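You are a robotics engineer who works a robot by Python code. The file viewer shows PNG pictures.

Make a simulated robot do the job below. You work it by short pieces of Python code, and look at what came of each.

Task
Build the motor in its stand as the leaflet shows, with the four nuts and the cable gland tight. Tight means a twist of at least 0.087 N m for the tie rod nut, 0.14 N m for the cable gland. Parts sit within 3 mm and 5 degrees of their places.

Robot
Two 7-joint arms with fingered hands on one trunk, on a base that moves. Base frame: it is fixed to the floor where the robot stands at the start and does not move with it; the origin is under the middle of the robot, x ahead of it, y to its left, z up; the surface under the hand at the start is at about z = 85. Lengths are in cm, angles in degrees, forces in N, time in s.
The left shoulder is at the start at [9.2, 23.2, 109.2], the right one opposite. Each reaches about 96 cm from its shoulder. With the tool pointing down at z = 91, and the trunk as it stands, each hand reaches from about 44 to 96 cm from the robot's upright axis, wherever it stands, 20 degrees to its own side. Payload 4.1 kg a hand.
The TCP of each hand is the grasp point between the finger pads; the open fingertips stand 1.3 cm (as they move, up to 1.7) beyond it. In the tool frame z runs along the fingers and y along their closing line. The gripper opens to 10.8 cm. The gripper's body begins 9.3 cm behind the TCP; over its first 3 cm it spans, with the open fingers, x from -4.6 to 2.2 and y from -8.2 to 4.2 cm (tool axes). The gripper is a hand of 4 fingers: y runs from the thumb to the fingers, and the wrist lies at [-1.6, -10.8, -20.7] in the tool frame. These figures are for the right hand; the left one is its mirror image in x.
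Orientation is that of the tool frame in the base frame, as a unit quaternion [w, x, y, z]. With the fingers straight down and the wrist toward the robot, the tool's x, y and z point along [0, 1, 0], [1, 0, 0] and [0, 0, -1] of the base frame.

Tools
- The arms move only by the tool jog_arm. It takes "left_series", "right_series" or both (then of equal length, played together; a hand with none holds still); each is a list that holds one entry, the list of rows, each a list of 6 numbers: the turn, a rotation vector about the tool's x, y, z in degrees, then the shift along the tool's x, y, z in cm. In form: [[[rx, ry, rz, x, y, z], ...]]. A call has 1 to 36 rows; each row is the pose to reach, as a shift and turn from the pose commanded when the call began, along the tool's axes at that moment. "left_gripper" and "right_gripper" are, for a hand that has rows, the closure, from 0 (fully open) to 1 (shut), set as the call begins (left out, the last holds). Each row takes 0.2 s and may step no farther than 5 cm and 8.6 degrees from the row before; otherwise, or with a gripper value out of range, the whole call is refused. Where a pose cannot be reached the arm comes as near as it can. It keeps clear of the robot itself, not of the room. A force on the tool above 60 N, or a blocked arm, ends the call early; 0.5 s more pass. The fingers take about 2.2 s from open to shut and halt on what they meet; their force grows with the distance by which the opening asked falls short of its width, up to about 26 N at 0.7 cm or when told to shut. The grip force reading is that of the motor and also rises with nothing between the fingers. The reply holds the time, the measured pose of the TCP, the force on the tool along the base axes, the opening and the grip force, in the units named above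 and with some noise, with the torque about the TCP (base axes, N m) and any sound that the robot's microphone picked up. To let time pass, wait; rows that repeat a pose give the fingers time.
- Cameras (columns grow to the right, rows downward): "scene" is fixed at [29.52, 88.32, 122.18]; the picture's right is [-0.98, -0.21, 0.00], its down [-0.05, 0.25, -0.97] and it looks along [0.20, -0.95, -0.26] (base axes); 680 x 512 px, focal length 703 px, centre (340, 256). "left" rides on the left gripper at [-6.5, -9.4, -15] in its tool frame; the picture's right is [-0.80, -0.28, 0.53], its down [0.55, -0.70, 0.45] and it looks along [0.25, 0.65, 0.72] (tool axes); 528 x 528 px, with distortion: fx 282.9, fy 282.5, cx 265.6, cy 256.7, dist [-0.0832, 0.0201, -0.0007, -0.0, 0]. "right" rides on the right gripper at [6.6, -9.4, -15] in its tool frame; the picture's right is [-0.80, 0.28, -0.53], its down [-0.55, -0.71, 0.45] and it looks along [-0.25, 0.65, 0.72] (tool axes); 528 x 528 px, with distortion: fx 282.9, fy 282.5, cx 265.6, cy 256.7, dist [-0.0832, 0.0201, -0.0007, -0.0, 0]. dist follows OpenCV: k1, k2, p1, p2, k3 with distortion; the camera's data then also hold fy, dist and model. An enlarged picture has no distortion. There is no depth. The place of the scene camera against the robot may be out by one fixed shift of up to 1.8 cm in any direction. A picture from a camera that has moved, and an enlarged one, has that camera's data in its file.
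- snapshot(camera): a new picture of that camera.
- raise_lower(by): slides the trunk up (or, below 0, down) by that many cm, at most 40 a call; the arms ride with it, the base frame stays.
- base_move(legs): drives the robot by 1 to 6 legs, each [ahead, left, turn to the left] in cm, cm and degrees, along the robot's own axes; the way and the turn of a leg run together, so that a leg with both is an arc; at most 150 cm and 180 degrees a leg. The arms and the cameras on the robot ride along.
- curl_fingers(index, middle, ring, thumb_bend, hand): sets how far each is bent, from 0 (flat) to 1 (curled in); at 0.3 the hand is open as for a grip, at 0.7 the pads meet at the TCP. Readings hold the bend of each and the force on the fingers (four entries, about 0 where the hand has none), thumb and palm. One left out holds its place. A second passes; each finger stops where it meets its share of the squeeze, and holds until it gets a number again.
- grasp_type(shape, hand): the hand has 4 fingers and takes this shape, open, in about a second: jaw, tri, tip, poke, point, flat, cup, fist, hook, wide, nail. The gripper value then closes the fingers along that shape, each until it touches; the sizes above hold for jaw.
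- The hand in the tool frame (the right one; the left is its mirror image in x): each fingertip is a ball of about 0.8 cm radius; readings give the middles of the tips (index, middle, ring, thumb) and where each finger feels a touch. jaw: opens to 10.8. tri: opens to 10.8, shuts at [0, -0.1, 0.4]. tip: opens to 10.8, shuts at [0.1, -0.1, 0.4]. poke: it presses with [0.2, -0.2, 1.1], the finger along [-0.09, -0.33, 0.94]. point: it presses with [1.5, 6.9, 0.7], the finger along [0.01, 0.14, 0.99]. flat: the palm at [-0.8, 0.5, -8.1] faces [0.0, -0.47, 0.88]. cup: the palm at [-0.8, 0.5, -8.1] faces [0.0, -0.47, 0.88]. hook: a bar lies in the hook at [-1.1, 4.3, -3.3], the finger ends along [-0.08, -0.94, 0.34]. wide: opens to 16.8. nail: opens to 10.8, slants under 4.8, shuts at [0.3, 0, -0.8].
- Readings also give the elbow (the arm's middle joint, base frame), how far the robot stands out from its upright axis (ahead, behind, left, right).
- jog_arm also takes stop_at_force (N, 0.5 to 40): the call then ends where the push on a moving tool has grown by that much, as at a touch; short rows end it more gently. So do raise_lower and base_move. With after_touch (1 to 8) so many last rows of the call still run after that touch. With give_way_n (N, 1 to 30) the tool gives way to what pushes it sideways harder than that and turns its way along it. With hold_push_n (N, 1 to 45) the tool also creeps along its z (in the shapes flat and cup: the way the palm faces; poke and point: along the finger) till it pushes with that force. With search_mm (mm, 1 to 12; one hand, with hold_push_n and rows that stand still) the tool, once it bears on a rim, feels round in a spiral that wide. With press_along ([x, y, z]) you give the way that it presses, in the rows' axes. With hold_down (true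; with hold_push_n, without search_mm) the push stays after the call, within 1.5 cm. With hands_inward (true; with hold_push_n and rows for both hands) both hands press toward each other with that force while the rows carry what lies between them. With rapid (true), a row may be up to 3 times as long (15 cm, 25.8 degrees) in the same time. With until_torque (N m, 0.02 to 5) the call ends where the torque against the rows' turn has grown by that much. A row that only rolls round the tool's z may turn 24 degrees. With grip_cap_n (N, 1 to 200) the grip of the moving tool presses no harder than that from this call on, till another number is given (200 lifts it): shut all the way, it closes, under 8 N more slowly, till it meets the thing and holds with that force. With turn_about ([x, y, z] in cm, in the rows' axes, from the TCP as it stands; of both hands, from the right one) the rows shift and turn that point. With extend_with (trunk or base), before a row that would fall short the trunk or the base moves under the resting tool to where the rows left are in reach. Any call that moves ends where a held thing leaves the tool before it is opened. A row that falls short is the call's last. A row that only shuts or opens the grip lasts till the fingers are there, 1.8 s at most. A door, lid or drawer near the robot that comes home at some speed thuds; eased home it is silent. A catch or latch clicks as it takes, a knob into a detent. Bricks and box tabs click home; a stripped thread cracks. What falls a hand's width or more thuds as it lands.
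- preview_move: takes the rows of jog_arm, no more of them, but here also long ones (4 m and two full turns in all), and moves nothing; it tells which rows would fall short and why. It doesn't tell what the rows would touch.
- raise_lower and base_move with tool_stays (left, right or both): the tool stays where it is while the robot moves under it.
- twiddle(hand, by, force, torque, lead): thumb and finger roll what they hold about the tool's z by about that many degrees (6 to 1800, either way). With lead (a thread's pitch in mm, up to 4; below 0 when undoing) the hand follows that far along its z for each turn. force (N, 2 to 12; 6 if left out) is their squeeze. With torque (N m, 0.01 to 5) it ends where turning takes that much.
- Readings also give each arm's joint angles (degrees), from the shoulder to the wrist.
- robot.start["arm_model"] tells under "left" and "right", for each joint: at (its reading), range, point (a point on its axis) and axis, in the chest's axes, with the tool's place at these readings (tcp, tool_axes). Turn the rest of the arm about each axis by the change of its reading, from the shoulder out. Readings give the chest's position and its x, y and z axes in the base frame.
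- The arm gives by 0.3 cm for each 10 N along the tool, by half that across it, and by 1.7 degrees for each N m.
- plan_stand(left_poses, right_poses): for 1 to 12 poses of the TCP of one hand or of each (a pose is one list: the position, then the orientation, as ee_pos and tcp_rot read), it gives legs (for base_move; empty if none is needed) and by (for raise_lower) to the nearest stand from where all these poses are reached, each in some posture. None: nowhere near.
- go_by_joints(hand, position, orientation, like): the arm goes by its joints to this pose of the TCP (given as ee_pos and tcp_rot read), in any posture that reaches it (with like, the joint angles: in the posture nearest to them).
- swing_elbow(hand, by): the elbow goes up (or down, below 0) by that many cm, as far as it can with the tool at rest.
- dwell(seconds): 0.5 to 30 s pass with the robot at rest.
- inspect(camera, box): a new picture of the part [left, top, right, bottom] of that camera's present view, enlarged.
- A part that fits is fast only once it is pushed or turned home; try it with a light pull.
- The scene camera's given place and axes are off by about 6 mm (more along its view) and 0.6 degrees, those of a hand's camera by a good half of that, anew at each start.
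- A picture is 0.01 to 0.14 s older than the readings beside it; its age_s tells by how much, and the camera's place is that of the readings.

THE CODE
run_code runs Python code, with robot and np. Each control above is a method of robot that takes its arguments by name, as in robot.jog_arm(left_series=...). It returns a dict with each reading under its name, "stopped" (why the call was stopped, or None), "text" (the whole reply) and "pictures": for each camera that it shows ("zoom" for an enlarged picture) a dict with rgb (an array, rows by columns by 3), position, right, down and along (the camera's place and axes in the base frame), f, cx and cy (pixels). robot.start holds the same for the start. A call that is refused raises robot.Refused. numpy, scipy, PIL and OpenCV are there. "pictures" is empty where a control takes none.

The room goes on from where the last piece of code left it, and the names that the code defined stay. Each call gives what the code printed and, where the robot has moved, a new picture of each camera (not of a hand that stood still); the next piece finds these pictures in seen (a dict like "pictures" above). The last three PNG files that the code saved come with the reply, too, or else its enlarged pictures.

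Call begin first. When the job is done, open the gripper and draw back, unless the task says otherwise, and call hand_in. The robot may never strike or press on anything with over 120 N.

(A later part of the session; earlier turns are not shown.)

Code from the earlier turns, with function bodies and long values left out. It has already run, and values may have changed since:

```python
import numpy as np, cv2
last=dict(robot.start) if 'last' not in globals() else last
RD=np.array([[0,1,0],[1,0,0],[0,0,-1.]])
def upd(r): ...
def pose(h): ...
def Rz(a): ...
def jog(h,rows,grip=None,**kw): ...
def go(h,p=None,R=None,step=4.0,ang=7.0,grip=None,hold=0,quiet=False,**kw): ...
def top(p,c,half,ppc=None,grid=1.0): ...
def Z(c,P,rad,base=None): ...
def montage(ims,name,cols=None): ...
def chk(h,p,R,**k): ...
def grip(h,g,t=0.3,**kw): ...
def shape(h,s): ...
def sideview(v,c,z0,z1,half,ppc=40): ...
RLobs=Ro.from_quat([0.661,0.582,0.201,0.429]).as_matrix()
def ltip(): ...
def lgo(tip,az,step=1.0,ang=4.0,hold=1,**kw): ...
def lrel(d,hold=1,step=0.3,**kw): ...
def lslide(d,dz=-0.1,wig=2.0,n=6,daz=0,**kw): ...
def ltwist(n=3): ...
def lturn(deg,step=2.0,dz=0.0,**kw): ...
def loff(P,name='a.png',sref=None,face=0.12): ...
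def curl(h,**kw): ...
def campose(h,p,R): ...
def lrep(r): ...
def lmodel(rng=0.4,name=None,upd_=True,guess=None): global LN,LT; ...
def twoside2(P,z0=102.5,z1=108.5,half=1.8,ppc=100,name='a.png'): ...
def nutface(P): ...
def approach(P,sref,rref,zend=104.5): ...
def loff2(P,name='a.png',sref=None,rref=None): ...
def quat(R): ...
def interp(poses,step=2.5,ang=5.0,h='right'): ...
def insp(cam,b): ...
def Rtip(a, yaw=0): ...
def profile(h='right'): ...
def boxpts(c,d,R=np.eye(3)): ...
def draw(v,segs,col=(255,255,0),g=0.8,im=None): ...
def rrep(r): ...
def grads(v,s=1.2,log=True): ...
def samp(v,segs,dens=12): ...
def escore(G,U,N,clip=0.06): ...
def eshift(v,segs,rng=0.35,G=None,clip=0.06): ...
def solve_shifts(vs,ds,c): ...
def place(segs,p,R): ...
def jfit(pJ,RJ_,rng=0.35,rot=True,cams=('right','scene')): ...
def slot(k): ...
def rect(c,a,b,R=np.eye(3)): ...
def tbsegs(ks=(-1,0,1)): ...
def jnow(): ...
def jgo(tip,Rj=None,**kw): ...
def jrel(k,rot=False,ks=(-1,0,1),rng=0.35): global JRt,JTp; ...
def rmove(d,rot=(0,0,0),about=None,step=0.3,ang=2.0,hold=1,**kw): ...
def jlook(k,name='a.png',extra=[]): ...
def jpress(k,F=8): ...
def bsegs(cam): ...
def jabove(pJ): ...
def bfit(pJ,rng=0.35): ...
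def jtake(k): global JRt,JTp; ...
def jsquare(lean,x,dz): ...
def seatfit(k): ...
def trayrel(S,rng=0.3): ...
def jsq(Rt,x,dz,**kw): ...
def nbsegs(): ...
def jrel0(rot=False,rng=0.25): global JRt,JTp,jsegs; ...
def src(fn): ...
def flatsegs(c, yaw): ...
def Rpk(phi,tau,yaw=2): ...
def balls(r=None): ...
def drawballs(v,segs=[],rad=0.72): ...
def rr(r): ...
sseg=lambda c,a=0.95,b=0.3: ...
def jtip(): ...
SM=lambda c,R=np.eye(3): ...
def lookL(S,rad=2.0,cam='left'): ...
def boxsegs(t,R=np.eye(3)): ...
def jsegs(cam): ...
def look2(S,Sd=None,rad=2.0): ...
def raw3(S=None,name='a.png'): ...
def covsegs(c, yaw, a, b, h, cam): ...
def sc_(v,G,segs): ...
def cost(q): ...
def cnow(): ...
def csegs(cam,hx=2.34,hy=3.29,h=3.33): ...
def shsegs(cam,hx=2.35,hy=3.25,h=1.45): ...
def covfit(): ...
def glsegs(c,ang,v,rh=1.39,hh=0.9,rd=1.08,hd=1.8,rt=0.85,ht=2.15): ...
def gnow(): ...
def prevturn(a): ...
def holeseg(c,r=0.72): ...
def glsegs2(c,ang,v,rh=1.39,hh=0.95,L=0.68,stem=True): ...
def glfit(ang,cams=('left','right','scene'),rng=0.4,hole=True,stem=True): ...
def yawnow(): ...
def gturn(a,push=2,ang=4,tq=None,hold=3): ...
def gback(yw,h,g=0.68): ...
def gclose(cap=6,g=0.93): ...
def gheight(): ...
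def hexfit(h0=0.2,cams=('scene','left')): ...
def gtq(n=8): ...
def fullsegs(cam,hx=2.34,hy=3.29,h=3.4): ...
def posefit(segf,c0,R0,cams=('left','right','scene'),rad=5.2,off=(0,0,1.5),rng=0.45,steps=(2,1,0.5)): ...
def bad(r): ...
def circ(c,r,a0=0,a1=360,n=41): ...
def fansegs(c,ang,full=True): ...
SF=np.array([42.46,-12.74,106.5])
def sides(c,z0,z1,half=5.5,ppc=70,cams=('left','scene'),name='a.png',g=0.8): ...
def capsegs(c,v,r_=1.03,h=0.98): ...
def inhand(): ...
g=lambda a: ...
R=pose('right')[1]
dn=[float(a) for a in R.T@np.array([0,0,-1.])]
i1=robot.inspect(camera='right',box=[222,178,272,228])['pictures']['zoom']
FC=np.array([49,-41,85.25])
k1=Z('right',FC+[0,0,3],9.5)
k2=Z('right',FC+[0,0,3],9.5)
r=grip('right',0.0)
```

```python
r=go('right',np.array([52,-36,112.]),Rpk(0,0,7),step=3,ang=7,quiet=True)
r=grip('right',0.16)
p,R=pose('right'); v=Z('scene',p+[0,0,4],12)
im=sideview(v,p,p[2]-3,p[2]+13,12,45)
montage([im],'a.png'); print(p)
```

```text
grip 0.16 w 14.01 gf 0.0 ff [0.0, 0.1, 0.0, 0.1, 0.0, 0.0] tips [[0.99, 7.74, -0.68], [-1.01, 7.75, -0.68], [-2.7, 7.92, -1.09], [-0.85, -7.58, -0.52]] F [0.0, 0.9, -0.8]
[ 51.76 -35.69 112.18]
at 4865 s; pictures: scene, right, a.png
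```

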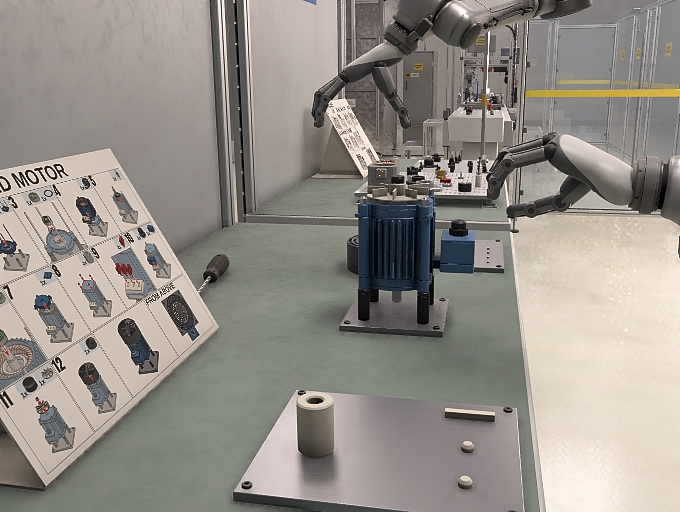

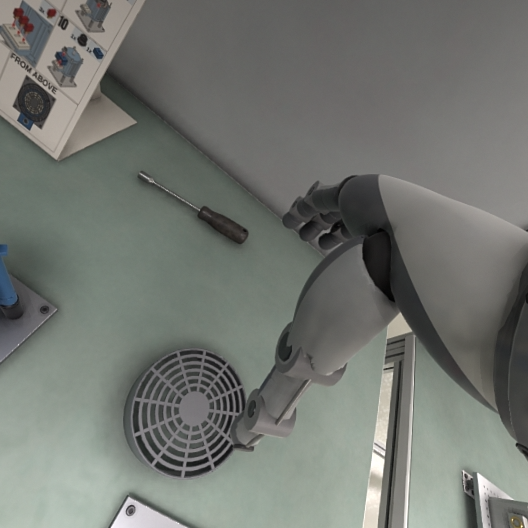

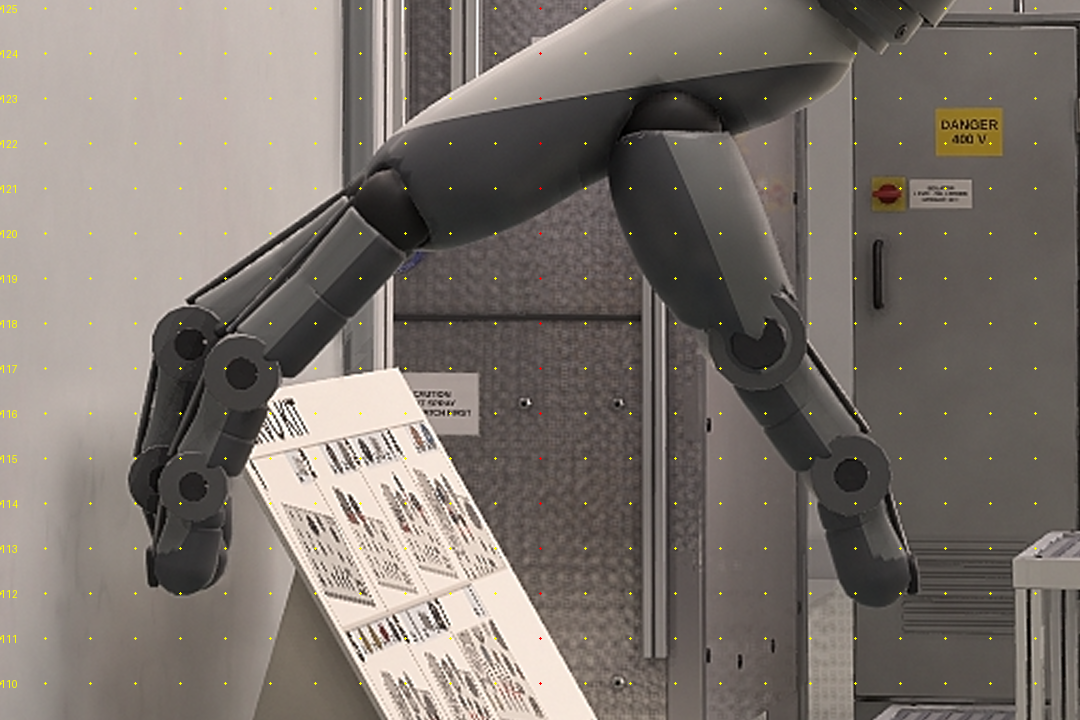

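```python
r=grip('right',0.0,grip_cap_n=12)
Rw=Rz(25)@Rpk(0,3.5,0); GW=np.array([-0.95,0.05,-0.65])
FC=np.array([48.5,-40.8,85.25])
print(chk('right',FC+[0,0,3.5],Rw),chk('right',SF+[0,0,4],Rz(9)@Rw))
r=go('right',FC+[0,0,9]-Rw@GW,Rw,step=2.5,ang=6,quiet=True,hold=1)
r=go('right',FC+[0,0,5.3-1.35]-Rw@GW,Rw,step=0.5,quiet=True,hold=4,stop_at_force=3); rr(r)
p,R=pose('right'); print([(p+R@x-FC).round(2) for x in np.array(last['right_fingertips'])])
v=Z('right',FC+[0,0,4],10); v2=Z('scene',FC+[0,0,5],10)
montage([draw(v,[circ(FC+[0,0,5.3],7.25),circ(FC,7.25)],g=0.7),draw(v2,[circ(FC+[0,0,5.3],7.25),circ(FC,7.25)],g=0.7)],'a.png')
```

```text
grip 0.0 w 16.77 gf 0.0 ff [0.0, 0.0, 0.0, 0.0, 0.0, 0.1] tips [[0.88, 9.14, -1.87], [-1.01, 9.13, -1.87], [-2.8, 9.27, -2.2], [-1.01, -9.03, -1.64]] F [-0.1, -0.1, 0.1]
chk [ 48.5  -40.8   88.75] q [ 43.  38. -67.  72.  38. -30.  33.] e0.00 m61 minz 87.1 elbow [ 10. -62. 121.]
chk [ 42.46 -12.74 110.5 ] q [ 68.  29. -77.  97.  38. -58.  58.] e0.00 m47 minz 108.9 elbow [ 20. -52. 132.]
True True
p [ 48.23 -40.16  88.93] F None ff [0.1, 0.1, 0.0, 0.1, 1.7, 0.1] w 16.79 touch right_touch: [-, -, -, [-0.71, -7.17, -1.85]] stopped in row 12 (right hand): the force on the tool changed by as much as was asked; the commanded pose now lies on the row's line, as far along as the tool got None
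[array([7.54, 5.23, 6.08]), array([8.32, 3.51, 6.09]), array([9.2 , 1.92, 6.48]), array([-8.14, -4.2 ,  4.82])]
at 4872 s; pictures: scene, right, a.png
```

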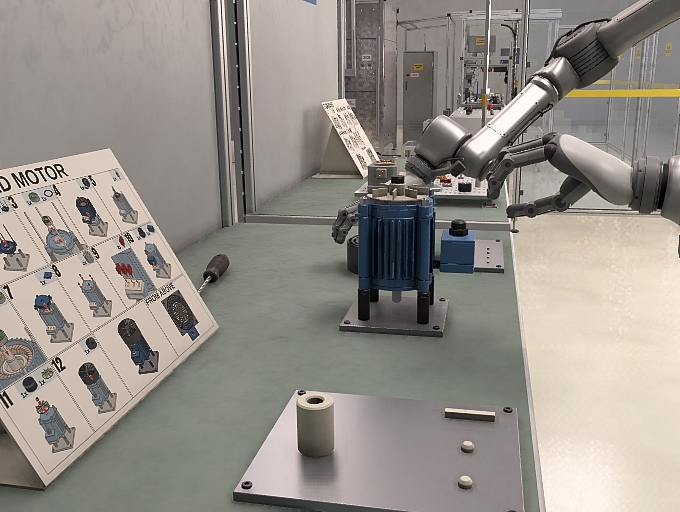

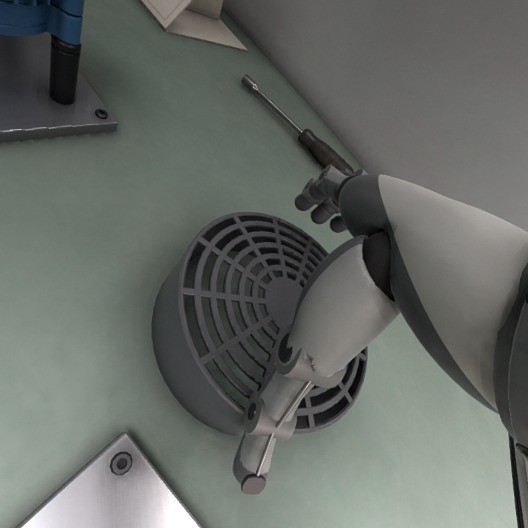

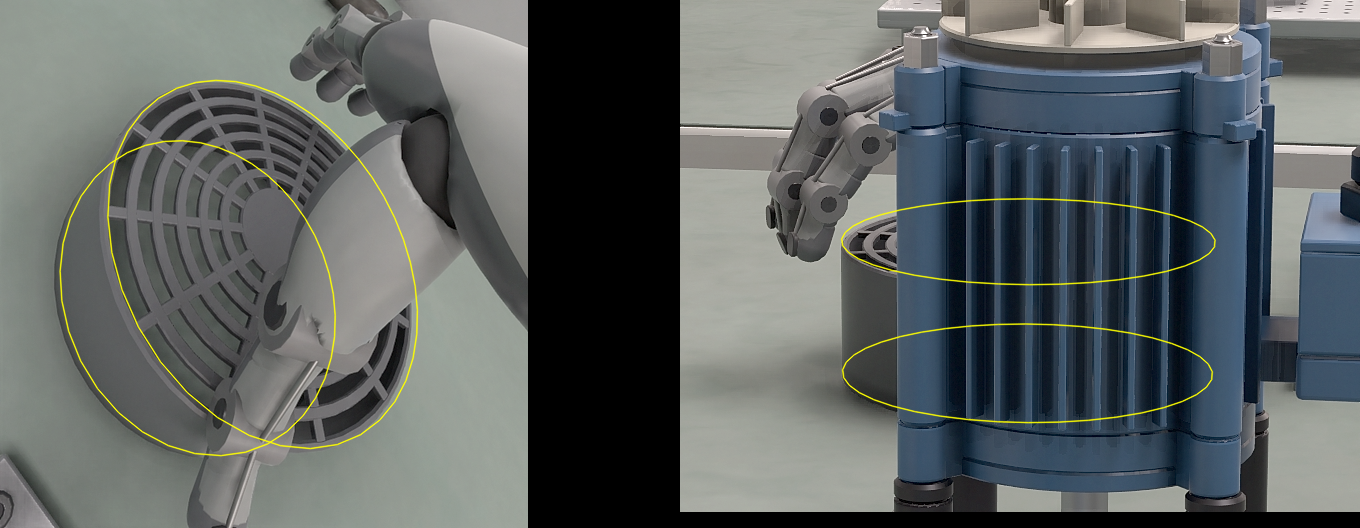

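```python
import time
r=robot.dwell(seconds=0.5)
upd(r)
rr(r)
print(r['text'])
s=robot.snapshot(camera='right'); 
from PIL import Image
Image.fromarray(s['pictures']['right']['rgb']).save('r.png')
s2=robot.snapshot(camera='scene'); 
Image.fromarray(s2['pictures']['scene']['rgb']).save('s.png')
import inspect as _i
```

```text
p [ 48.23 -40.15  88.93] F [-0.28, -0.5, 1.36] ff [0.0, 0.0, 0.0, 0.1, 1.8, 0.1] w 16.79 touch right_touch: [-, -, -, [-0.71, -7.14, -1.9]] None None
clock: 4872.1
left_ee_pos: [27.18, -1.18, 106.0]
left_tcp_rot: [0.42, 0.637, 0.608, 0.22]
left_wrist_force: [1.3, 1.1, -0.4]
left_mean force: [-0.14, 0.34, -0.18]
left_torque: [0.0, -0.03, -0.01]
left_gripper_width: 2.33
left_grip_force: 0.0
left_shape: jaw
left_bend: [0.62, 0.62, 0.62, 0.61]
left_finger forces: [0.1, 0.0, 0.0, 0.0, 0.0, 0.0]
left_fingertips: [[-0.95, 1.72, 0.39], [1.07, 1.96, 0.47], [2.77, 1.86, -0.01], [0.11, -1.9, 0.35]]
left_joint angles: [18.1, 57.2, -74.3, 111.8, -73.2, -64.3, 135.8]
left_elbow: [-6.77, 33.51, 120.6]
right_ee_pos: [48.23, -40.15, 88.93]
right_tcp_rot: [0.016, 0.538, 0.842, 0.024]
right_wrist_force: [-0.1, -0.6, 1.4]
right_mean force: [-0.28, -0.5, 1.36]
right_torque: [-0.01, 0.11, 0.01]
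right_gripper_width: 16.79
right_grip_force: 0.2
right_shape: wide
right_bend: [0.12, 0.14, 0.1, 0.0]
right_finger forces: [0.0, 0.0, 0.0, 0.1, 1.8, 0.1]
right_fingertips: [[0.88, 9.14, -1.87], [-1.01, 9.13, -1.87], [-2.82, 9.28, -2.25], [-1.09, -9.09, -1.67]]
right_touch: [-, -, -, [-0.71, -7.14, -1.9]]
right_joint angles: [50.1, 40.7, -82.8, 72.4, 32.0, -23.8, 52.0]
right_elbow: [11.56, -62.41, 124.65]
trunk travel left (down, up): [-92.7, 1.3]
robot x, y, heading: [-25.31, -20.47, -0.1]
stands out: [84.0, 28.9, 61.2, 49.9]
chest position: [-24.68, -20.19, 142.04]
chest axes: [[1.0, 0.0019, -0.0033], [-0.0019, 1.0, -0.0003], [0.0033, 0.0003, 1.0]]
stops so far: 1, the hardest at 72 N
at 4872 s; pictures: scene, r.png, s.png
```

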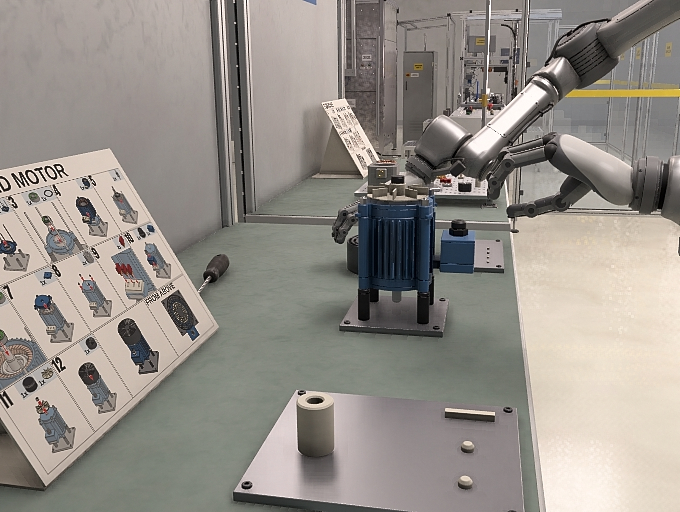

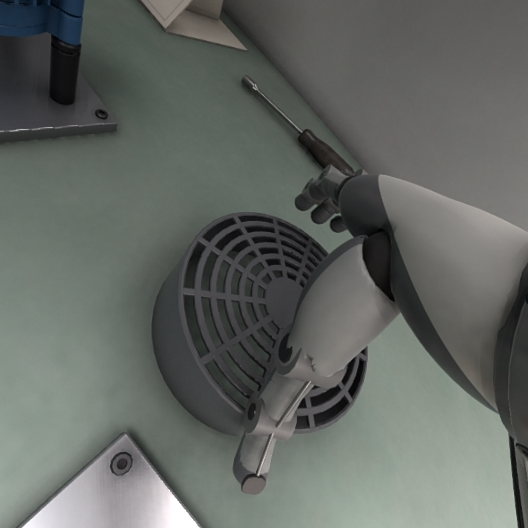

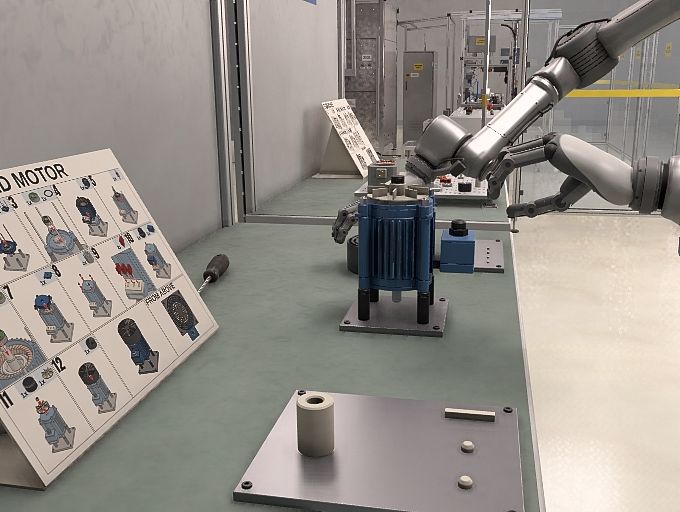

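```python
r=rmove([0,0,0.7],step=0.35,hold=2); rr(r)
def tipsW(r,h='right'):
    p,R=pose(h); T=np.array(r[h+'_fingertips'])@R.T+p
    return T
r=grip('right',0.06,grip_cap_n=8); rr(r)
T=tipsW(r); print(T.round(2), np.linalg.norm(T[:,:2]-FC[:2],axis=1).round(2), (T[:,2]-85.25).round(2))
```

```text
p [ 48.45 -40.14  89.63] F [0.22, -0.28, 0.46] ff [0.0, 0.1, 0.0, 0.1, 0.0, 0.1] w 16.79 touch  None None
grip 0.06 w 15.8 gf 0.0 ff [0.1, 0.0, 0.0, 0.1, 0.0, 0.0] tips [[0.92, 8.62, -1.48], [-1.02, 8.74, -1.45], [-2.81, 8.86, -1.83], [-1.07, -8.64, -1.33]] F [-0.1, 0.6, -0.1]
p [ 48.45 -40.14  89.62] F [-0.23, 0.15, -0.05] ff [0.1, 0.0, 0.0, 0.1, 0.0, 0.0] w 15.8 touch  None None
[[ 55.78 -35.7   91.62]
 [ 56.71 -37.41  91.6 ]
 [ 57.55 -38.99  91.99]
 [ 41.01 -44.79  90.43]] [8.88 8.88 9.23 8.48] [6.37 6.35 6.74 5.18]
at 4875 s; pictures: scene, right
```

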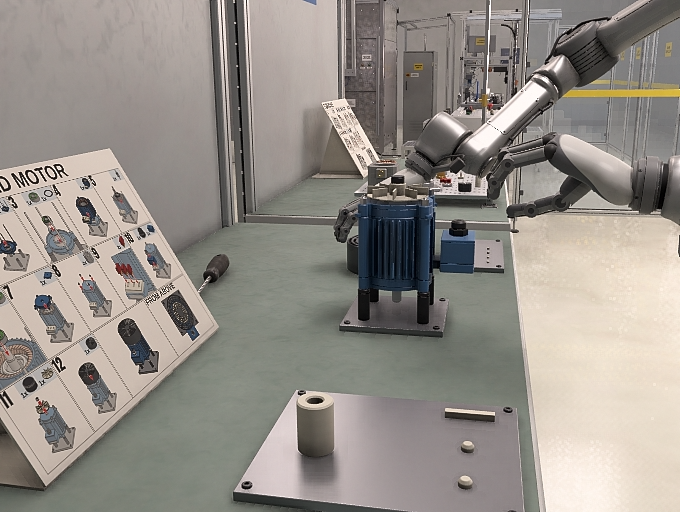

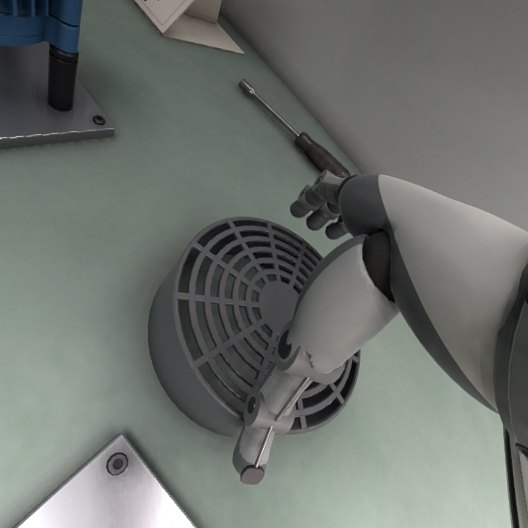

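```python
r=rmove([-0.35,-0.16,0.0],step=0.35,hold=2); rr(r)
r=grip('right',0.11,grip_cap_n=8); rr(r)
T=tipsW(r); print(T.round(2), np.linalg.norm(T[:,:2]-FC[:2],axis=1).round(2), (T[:,2]-85.25).round(2)); print(r['right_bend'])
v=Z('right',np.r_[FC[:2],89.5],10); Image.fromarray(draw(v,[circ(np.r_[FC[:2],90.5],7.25,0,360)],g=0.7) if False else v['rgb']).save('a.png')
v=Z('scene',np.r_[FC[:2],91],12); Image.fromarray(v['rgb']).save('b.png')
```

```text
p [ 48.11 -40.25  89.64] F [-0.03, -0.11, 0.04] ff [0.0, 0.1, 0.0, 0.1, 0.0, 0.0] w 15.8 touch  None None
grip 0.11 w 14.98 gf 0.0 ff [0.0, 0.1, 0.0, 0.0, 0.5, 0.0] tips [[0.8, 8.14, -0.92], [-0.96, 8.28, -0.96], [-2.63, 8.28, -1.42], [-0.97, -8.32, -1.19]] F [-0.4, -0.5, 0.1]
p [ 48.11 -40.25  89.67] F [-0.34, 0.02, 0.2] ff [0.0, 0.1, 0.0, 0.0, 0.5, 0.0] w 14.98 touch right_touch: [-, -, -, [-0.63, -6.91, -1.21]] None None
[[ 55.09 -36.13  91.09]
 [ 55.96 -37.67  91.14]
 [ 56.63 -39.2   91.61]
 [ 40.91 -44.65  90.35]] [8.08 8.09 8.29 8.51] [5.84 5.89 6.36 5.1 ]
[0.19, 0.19, 0.17, 0.0]
at 4877 s; pictures: scene, right, a.png, b.png
```

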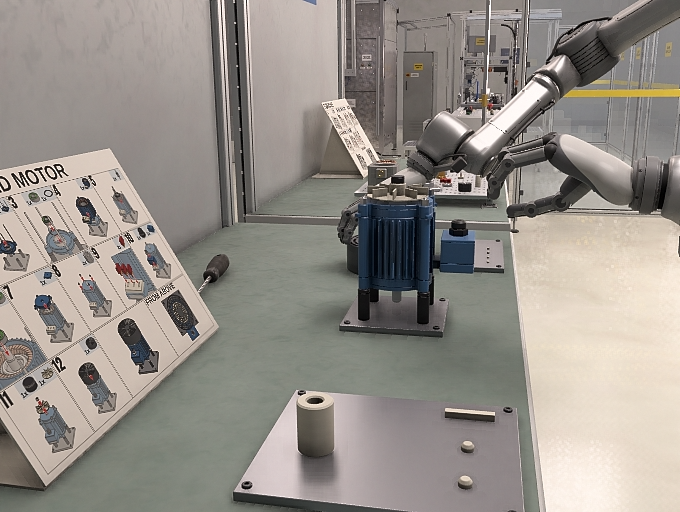

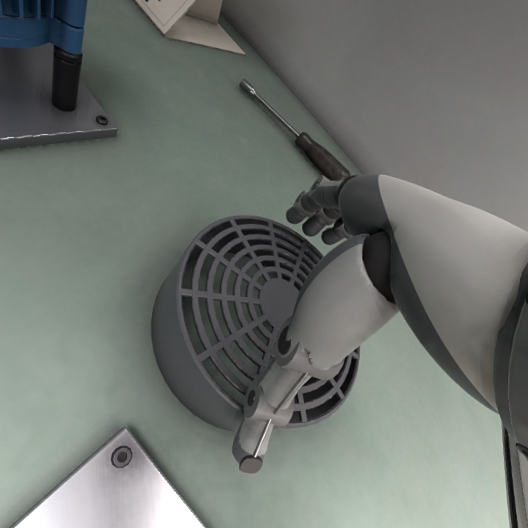

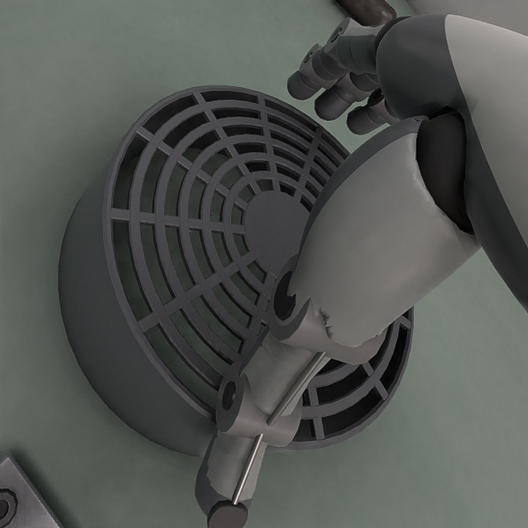

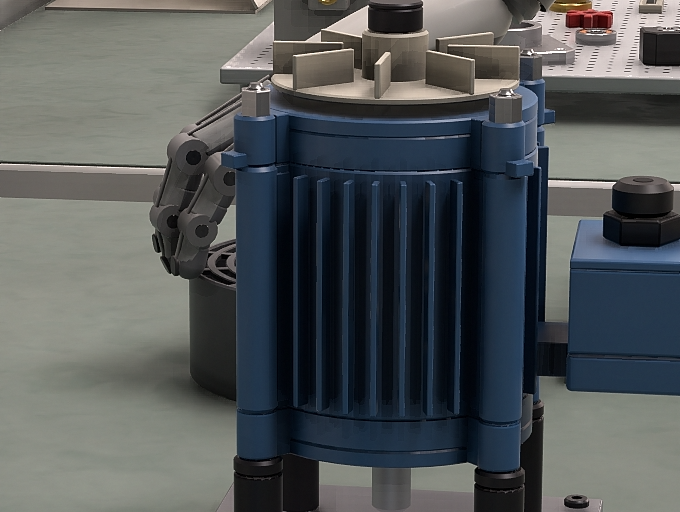

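```python
v=Z('left',np.r_[FC[:2],91],13); Image.fromarray(draw(v,[],g=0.8)).save('a.png'); print(v['position'])
v=Z('left',np.r_[41.5,-44.3,91.5],5); Image.fromarray(draw(v,[],g=0.8)).save('b.png')
```

```text
[  8.41  -4.5  108.34]
at 4877 s; pictures: a.png, b.png
```

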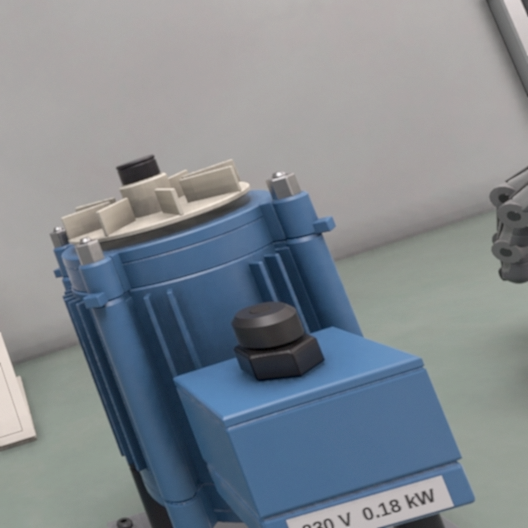

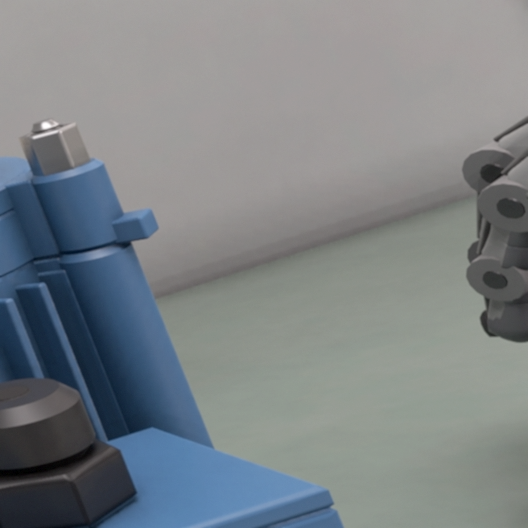

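```python
print(chk('left',[24,-7,108],Rz(-20)@RLobs))
r=go('left',[24,-7,108],Rz(-20)@RLobs)
v=Z('left',np.r_[FC[:2],91],13); Image.fromarray(draw(v,[],g=0.8)).save('a.png'); print(v['position'])
v=Z('left',np.r_[41.5,-44.3,91.5],5); Image.fromarray(draw(v,[],g=0.8)).save('b.png')
```

```text
chk [ 24  -7 108] q [ 22.  63. -72. 112. -90. -42. 154.] e0.00 m18 minz 100.5 elbow [ -5.  36. 124.]
True
left p [ 23.91  -7.03 108.23] z [ 0.61 -0.58 -0.55] y [ 0.58 -0.15  0.8 ] F [-0.2, 0.1, 0.9] T [-0.04, -0.03, 0.02] w 2.33 gf 0.0 ff [0.0, 0.0, 0.1, 0.1, 0.0, 0.0] stop: None
[  5.54  -2.2  110.47]
at 4879 s; pictures: scene, left, a.png, b.png
```

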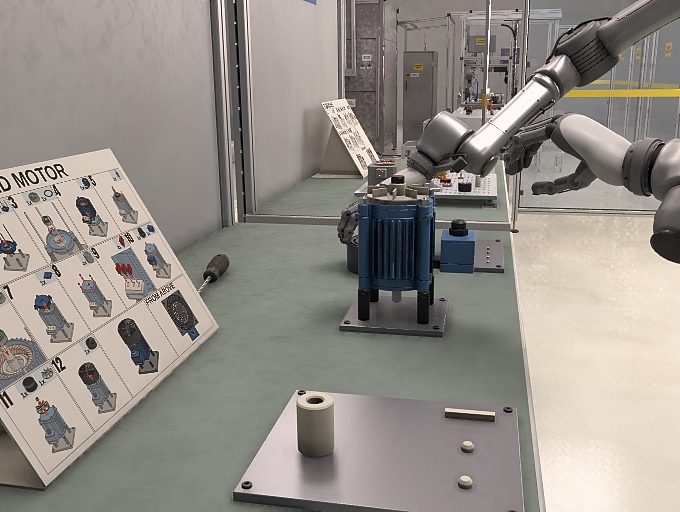

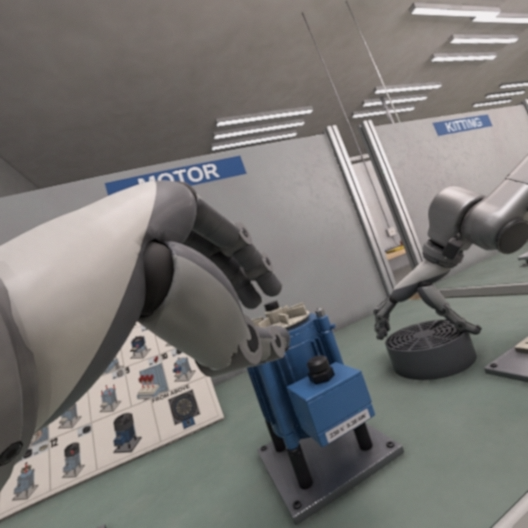

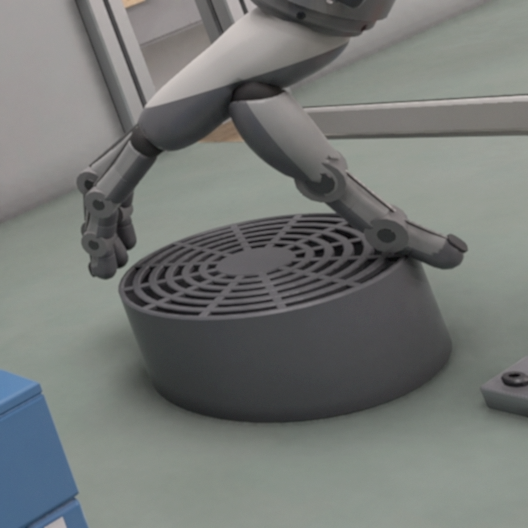

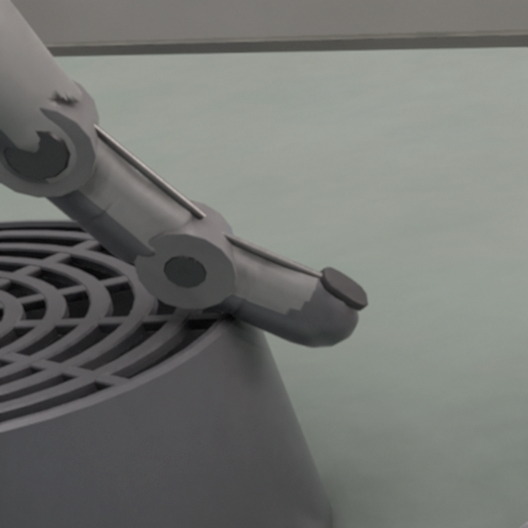

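```python
r=rmove([0,0,5],step=1.0,hold=1); rr(r)
ims=[]
for tb,fb in ((0.1,0.1),(0.2,0.05),(0.3,0.0),(0.4,0.0)):
    r=robot.curl_fingers(index=fb,middle=fb,ring=fb,thumb_bend=tb,hand='right'); upd(r)
    T=np.array(r['right_fingertips']); print(tb,fb,r['right_bend'],T.tolist(),'span',np.linalg.norm(T[1]-T[3]).round(2))
    v=Z('left',np.r_[FC[:2],97],13); ims.append(draw(v,[],g=0.8))
montage(ims,'a.png',2)
```

```text
p [ 48.11 -40.47  94.64] F None ff [0.1, 0.0, 0.0, 0.1, 0.0, 0.0] w 14.94 touch  None None
0.1 0.1 [0.19, 0.23, 0.2, 0.16] [[1.02, 8.09, -0.79], [-1.09, 7.66, -0.29], [-3.09, 7.8, -0.86], [-0.88, -7.73, -0.44]] span 15.39
0.2 0.05 [0.08, 0.18, 0.13, 0.18] [[1.18, 9.65, -1.77], [-1.14, 8.56, -0.49], [-3.27, 8.87, -1.39], [-0.82, -6.91, -0.11]] span 15.48
0.3 0.0 [0.05, 0.11, 0.05, 0.28] [[1.11, 9.66, -1.82], [-1.06, 9.67, -0.99], [-3.6, 9.99, -2.1], [-0.68, -6.13, 0.15]] span 15.85
0.4 0.0 [0.05, 0.08, 0.0, 0.29] [[1.11, 9.66, -1.82], [-1.04, 10.25, -1.19], [-3.48, 10.49, -2.58], [-0.81, -6.65, 0.03]] span 16.95
at 4885 s; pictures: scene, right, a.png
```

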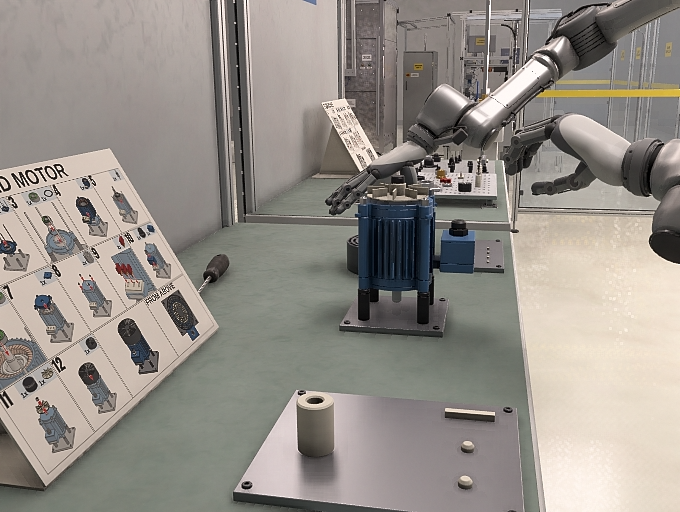

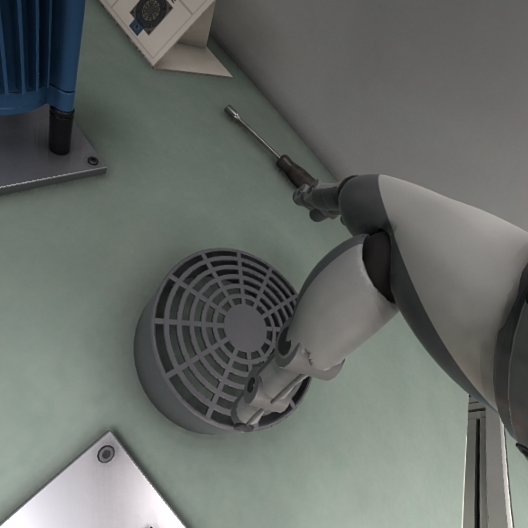

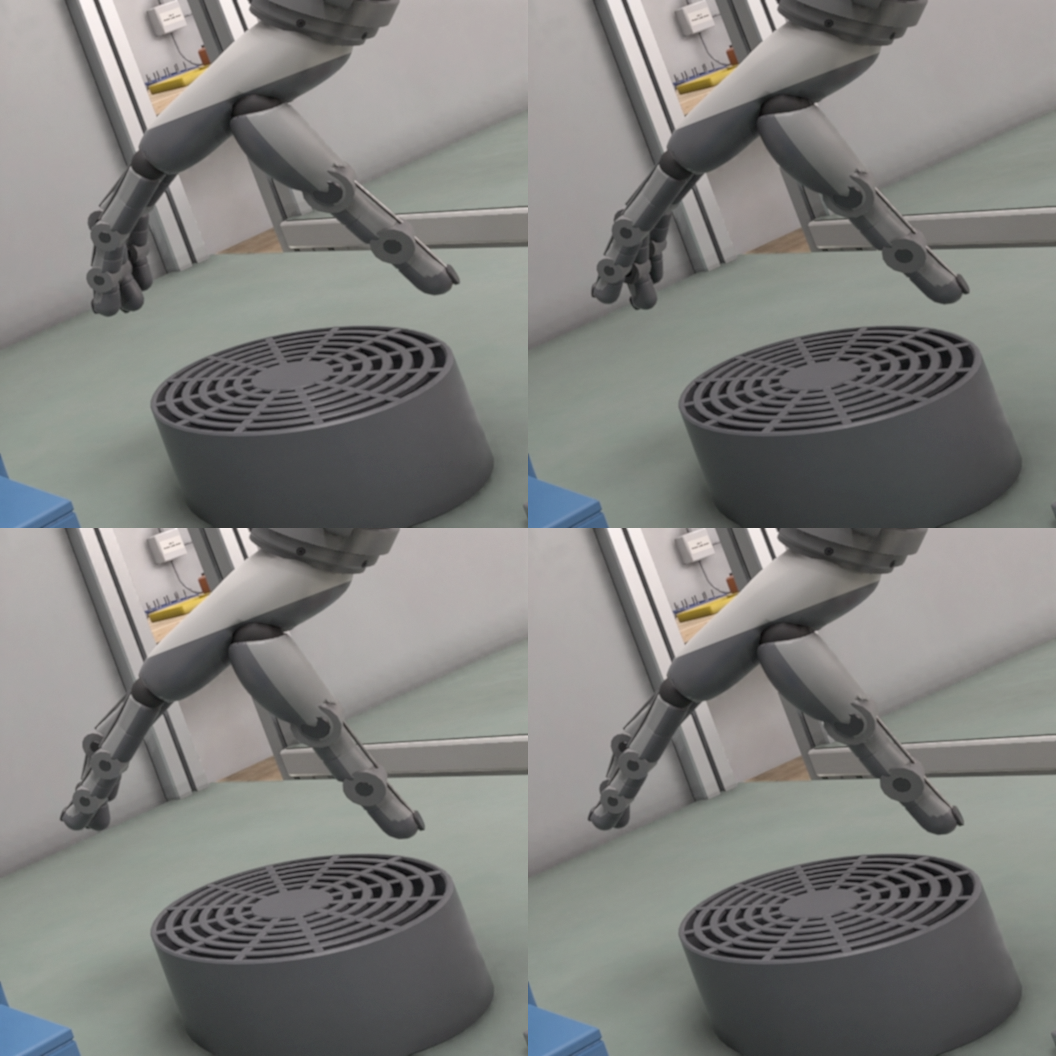

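```python
import types
g_=dict(globals())
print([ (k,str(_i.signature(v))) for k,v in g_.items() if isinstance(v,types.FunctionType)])
print([k for k,v in g_.items() if isinstance(v,np.ndarray) and v.shape==(3,3)])
print(RD)
```

```text
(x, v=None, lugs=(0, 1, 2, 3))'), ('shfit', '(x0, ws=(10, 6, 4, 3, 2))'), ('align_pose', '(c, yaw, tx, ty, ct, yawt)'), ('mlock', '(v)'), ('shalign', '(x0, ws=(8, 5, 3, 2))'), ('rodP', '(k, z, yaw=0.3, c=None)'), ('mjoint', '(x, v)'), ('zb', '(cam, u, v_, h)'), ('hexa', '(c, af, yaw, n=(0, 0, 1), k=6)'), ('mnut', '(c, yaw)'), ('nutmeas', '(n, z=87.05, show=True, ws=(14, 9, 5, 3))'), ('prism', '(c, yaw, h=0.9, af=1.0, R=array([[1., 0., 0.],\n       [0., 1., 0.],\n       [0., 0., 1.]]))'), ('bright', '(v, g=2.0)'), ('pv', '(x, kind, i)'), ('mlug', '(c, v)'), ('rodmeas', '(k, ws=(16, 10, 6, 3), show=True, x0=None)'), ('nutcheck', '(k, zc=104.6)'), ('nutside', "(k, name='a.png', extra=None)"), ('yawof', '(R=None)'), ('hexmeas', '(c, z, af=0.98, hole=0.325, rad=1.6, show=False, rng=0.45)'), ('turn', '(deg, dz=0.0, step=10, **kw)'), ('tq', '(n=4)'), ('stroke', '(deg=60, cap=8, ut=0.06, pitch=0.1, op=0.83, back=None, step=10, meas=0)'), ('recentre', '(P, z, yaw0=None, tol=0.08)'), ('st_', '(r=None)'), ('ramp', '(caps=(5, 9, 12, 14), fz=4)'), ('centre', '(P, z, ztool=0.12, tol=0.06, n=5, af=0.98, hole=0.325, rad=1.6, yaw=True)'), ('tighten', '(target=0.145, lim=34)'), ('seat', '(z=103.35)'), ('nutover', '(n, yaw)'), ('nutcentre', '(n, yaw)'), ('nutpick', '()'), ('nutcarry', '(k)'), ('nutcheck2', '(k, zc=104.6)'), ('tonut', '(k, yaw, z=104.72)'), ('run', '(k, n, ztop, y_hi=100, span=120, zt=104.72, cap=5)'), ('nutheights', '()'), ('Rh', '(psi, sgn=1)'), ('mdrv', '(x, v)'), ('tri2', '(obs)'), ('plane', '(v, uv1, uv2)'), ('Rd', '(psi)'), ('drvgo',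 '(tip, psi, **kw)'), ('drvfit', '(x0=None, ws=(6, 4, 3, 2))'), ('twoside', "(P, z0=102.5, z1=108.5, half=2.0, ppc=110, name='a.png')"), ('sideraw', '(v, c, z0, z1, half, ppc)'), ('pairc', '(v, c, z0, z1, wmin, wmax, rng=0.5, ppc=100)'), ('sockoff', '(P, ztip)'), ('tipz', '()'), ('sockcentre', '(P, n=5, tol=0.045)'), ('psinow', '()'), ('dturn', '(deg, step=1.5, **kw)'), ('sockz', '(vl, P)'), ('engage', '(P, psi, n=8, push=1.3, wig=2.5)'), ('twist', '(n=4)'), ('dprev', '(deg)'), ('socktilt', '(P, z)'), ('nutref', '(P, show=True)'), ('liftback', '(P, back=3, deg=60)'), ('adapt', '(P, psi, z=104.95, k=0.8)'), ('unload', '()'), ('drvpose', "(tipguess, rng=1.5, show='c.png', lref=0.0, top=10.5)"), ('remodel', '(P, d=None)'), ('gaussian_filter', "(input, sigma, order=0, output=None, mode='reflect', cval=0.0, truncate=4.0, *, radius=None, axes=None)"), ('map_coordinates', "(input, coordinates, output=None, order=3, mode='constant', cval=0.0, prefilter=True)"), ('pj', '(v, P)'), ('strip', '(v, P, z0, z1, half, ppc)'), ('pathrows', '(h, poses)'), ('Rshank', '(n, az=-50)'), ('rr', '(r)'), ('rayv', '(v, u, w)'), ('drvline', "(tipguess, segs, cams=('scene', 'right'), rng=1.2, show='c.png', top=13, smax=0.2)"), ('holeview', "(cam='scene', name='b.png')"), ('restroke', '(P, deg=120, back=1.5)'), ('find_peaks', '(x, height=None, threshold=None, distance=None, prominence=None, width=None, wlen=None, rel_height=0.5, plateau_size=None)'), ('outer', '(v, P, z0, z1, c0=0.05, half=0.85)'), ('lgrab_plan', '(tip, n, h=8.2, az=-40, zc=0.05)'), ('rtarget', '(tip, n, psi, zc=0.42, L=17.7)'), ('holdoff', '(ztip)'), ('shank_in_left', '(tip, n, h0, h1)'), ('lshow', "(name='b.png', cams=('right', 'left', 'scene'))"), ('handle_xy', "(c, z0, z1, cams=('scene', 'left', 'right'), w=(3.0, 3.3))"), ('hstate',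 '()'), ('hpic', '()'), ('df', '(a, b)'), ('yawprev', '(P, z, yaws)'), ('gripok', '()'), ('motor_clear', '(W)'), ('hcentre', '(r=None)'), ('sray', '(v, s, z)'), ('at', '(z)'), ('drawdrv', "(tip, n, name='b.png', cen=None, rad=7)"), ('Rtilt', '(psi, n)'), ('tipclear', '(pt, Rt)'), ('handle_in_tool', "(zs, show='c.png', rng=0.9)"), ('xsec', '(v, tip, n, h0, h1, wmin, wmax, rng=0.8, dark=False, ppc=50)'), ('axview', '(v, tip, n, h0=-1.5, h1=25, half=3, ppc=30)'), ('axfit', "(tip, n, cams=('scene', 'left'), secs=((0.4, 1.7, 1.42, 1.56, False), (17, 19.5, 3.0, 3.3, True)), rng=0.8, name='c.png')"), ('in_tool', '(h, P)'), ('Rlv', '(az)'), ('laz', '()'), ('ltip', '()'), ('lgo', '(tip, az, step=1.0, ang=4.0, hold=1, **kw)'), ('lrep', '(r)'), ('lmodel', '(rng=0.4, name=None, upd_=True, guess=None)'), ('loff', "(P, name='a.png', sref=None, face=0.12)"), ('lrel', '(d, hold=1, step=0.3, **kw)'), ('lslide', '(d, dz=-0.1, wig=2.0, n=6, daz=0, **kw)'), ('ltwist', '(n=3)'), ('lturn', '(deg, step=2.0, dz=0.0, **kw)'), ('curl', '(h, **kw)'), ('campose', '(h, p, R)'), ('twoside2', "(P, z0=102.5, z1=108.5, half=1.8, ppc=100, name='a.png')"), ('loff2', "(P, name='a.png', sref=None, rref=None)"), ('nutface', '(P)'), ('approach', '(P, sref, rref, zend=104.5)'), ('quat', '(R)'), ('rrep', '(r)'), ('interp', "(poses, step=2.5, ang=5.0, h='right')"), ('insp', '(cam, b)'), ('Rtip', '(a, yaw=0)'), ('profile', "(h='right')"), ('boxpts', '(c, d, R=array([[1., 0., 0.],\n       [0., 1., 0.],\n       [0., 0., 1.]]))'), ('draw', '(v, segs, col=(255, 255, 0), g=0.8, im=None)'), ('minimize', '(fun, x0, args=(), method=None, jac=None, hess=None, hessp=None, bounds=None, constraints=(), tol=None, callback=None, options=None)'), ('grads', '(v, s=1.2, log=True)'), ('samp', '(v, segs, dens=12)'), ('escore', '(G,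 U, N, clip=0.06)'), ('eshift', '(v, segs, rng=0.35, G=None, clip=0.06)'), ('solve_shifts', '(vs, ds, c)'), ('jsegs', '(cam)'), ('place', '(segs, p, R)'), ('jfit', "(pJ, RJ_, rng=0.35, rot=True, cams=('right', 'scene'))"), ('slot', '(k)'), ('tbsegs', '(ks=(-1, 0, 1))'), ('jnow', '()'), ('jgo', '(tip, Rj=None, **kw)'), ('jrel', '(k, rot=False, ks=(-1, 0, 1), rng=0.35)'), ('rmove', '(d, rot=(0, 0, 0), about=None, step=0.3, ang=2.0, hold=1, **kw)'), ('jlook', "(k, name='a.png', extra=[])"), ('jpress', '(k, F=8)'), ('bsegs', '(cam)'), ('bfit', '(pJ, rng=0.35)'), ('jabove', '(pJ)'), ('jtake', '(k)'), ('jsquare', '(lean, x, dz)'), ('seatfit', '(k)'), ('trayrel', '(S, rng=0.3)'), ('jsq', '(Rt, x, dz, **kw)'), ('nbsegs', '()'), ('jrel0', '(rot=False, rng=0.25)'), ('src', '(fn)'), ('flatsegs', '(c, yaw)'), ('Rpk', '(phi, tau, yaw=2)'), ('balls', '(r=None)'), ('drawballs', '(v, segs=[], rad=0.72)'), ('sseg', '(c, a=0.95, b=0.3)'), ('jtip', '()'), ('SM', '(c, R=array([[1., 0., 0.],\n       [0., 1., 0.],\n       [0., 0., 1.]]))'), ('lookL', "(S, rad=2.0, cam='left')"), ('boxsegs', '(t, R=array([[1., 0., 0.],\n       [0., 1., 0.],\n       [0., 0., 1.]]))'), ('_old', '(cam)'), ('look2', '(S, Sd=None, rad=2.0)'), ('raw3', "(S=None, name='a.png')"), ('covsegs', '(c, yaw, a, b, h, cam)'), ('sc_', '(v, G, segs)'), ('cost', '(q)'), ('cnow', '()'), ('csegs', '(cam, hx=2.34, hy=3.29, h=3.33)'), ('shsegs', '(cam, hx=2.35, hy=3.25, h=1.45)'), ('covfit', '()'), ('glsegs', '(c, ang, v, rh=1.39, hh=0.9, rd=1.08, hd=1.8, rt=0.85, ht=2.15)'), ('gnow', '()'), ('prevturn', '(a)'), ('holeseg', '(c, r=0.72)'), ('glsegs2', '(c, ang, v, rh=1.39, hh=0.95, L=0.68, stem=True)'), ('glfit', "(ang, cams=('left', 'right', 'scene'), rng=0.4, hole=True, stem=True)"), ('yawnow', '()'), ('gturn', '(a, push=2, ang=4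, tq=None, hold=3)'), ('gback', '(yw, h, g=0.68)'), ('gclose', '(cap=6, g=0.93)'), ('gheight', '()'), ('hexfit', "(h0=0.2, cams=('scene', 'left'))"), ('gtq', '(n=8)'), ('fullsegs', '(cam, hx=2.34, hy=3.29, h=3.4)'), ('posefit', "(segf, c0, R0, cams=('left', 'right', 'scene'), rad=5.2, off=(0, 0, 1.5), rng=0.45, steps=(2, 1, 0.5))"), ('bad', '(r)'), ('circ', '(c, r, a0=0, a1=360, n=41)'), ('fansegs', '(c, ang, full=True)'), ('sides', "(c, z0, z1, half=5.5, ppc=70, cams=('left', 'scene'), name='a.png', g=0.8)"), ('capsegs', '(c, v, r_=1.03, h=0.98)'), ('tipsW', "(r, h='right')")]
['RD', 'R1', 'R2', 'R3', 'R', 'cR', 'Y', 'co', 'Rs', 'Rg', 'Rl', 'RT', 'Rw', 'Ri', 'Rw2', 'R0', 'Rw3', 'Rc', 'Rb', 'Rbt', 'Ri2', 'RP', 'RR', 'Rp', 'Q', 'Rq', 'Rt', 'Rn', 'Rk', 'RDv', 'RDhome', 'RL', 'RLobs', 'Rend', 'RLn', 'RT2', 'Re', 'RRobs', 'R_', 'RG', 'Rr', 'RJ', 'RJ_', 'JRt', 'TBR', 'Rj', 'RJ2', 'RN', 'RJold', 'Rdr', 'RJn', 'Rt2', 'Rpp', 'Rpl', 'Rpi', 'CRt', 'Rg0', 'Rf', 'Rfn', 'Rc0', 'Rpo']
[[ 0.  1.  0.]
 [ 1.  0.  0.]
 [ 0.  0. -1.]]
at 4885 s; pictures: none, as the robot has not moved
```

```python
r=rmove([0,0,4],step=1.0,hold=1)
shape('right','jaw')
r=grip('right',0.58,grip_cap_n=200); r=grip('left',0.58,grip_cap_n=200)
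TP={h:np.array(r[h+'_fingertips']) for h in ('left','right')}
def hold_pose(h,C,psi,hz=3.4,tau=20,gap=0.0,TPh=None):
    T=TP[h] if TPh is None else TPh; I,Th=T[0],T[3]; u=(I-Th); L=np.linalg.norm(u); u=u/L
    z=np.array([0,0,1.]); z=z-u*(z@u); z/=np.linalg.norm(z); A=np.c_[np.cross(u,z),u,z]
    s=1 if h=='right' else -1
    f=Rz(psi)@[1,0,0]; inn=s*(Rz(psi)@[0,1,0]); zz=inn*np.sin(np.radians(tau))+np.array([0,0,-1])*np.cos(np.radians(tau))
    B=np.c_[np.cross(f,zz),f,zz]; R=B@A.T
    M=np.array(C,float)+[0,0,hz]-inn*(np.sqrt(8.05**2-(L/2)**2)+gap)
    return M-R@((I+Th)/2),R
CP=np.array([42.45,-12.78,101.95])
for C,psi in ((FC,15),(FC+[0,0,24],15),(CP+[0,0,7],24),(CP,24)):
    for h in ('left','right'):
        p,R=hold_pose(h,C,psi); print(h,p.round(1),end=' '); chk(h,p,R)
print(last['robot x, y, heading'] if 'robot x, y, heading' in last else '')
```

```text
grip 0.58 w 4.6 gf 0.1 ff [0.0, 0.0, 0.0, 0.0, 0.1, 0.1] tips [[0.81, 3.01, 0.4], [-0.97, 3.14, 0.42], [-2.71, 3.16, 0.07], [-0.27, -3.09, 0.26]] F [-0.3, -0.2, -0.5]
grip 0.58 w 4.51 gf 0.0 ff [0.0, 0.1, 0.0, 0.0, 0.0, 0.0] tips [[-0.96, 3.02, 0.37], [0.98, 3.01, 0.45], [2.8, 3.1, 0.0], [0.23, -3.0, 0.31]] F [-0.5, -0.3, 0.6]
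left [ 46.4 -33.2  88.8] chk [ 46.38 -33.2   88.85] q [ 55.  -2. -82.  45.  18. -54. 118.] e0.00 m21 minz 85.6 elbow [ 13.  -6. 120.]
right [ 50.5 -48.3  88.9] chk [ 50.5  -48.34  88.87] q [ 46.  40. -65.  59.  74. -26.  25.] e0.00 m57 minz 85.7 elbow [ 11. -63. 123.]
left [ 46.4 -33.2 112.8] chk [ 46.38 -33.2  112.85] q [ 74.  14. -77.  82.  36. -80. 120.] e0.00 m35 minz 109.6 elbow [ 21.   2. 133.]
right [ 50.5 -48.3 112.9] chk [ 50.5  -48.34 112.87] q [ 56.  60. -60.  89.  72. -45.  45.] e0.00 m55 minz 109.7 elbow [ 10. -71. 136.]
left [ 39.2  -5.6 112.5] chk [ 39.16  -5.6  112.55] q [ 57.  51. -71. 120.  30. -85. 124.] e0.00 m24 minz 109.3 elbow [ 12.  27. 132.]
right [ 45.6 -19.9 112.6] chk [ 45.61 -19.91 112.57] q [ 63.  37. -67.  96.  50. -55.  69.] e0.00 m48 minz 109.4 elbow [ 17. -58. 131.]
left [ 39.2  -5.6 105.5] chk [ 39.16  -5.6  105.55] q [ 43.  43. -63. 113.  19. -84. 116.] e0.00 m31 minz 102.3 elbow [  9.  25. 123.]
right [ 45.6 -19.9 105.6] chk [ 45.61 -19.91 105.57] q [ 57.  33. -67.  90.  44. -51.  67.] e0.00 m54 minz 102.4 elbow [ 16. -57. 127.]
[-25.31, -20.47, -0.1]
at 4892 s; pictures: scene, right, left
```

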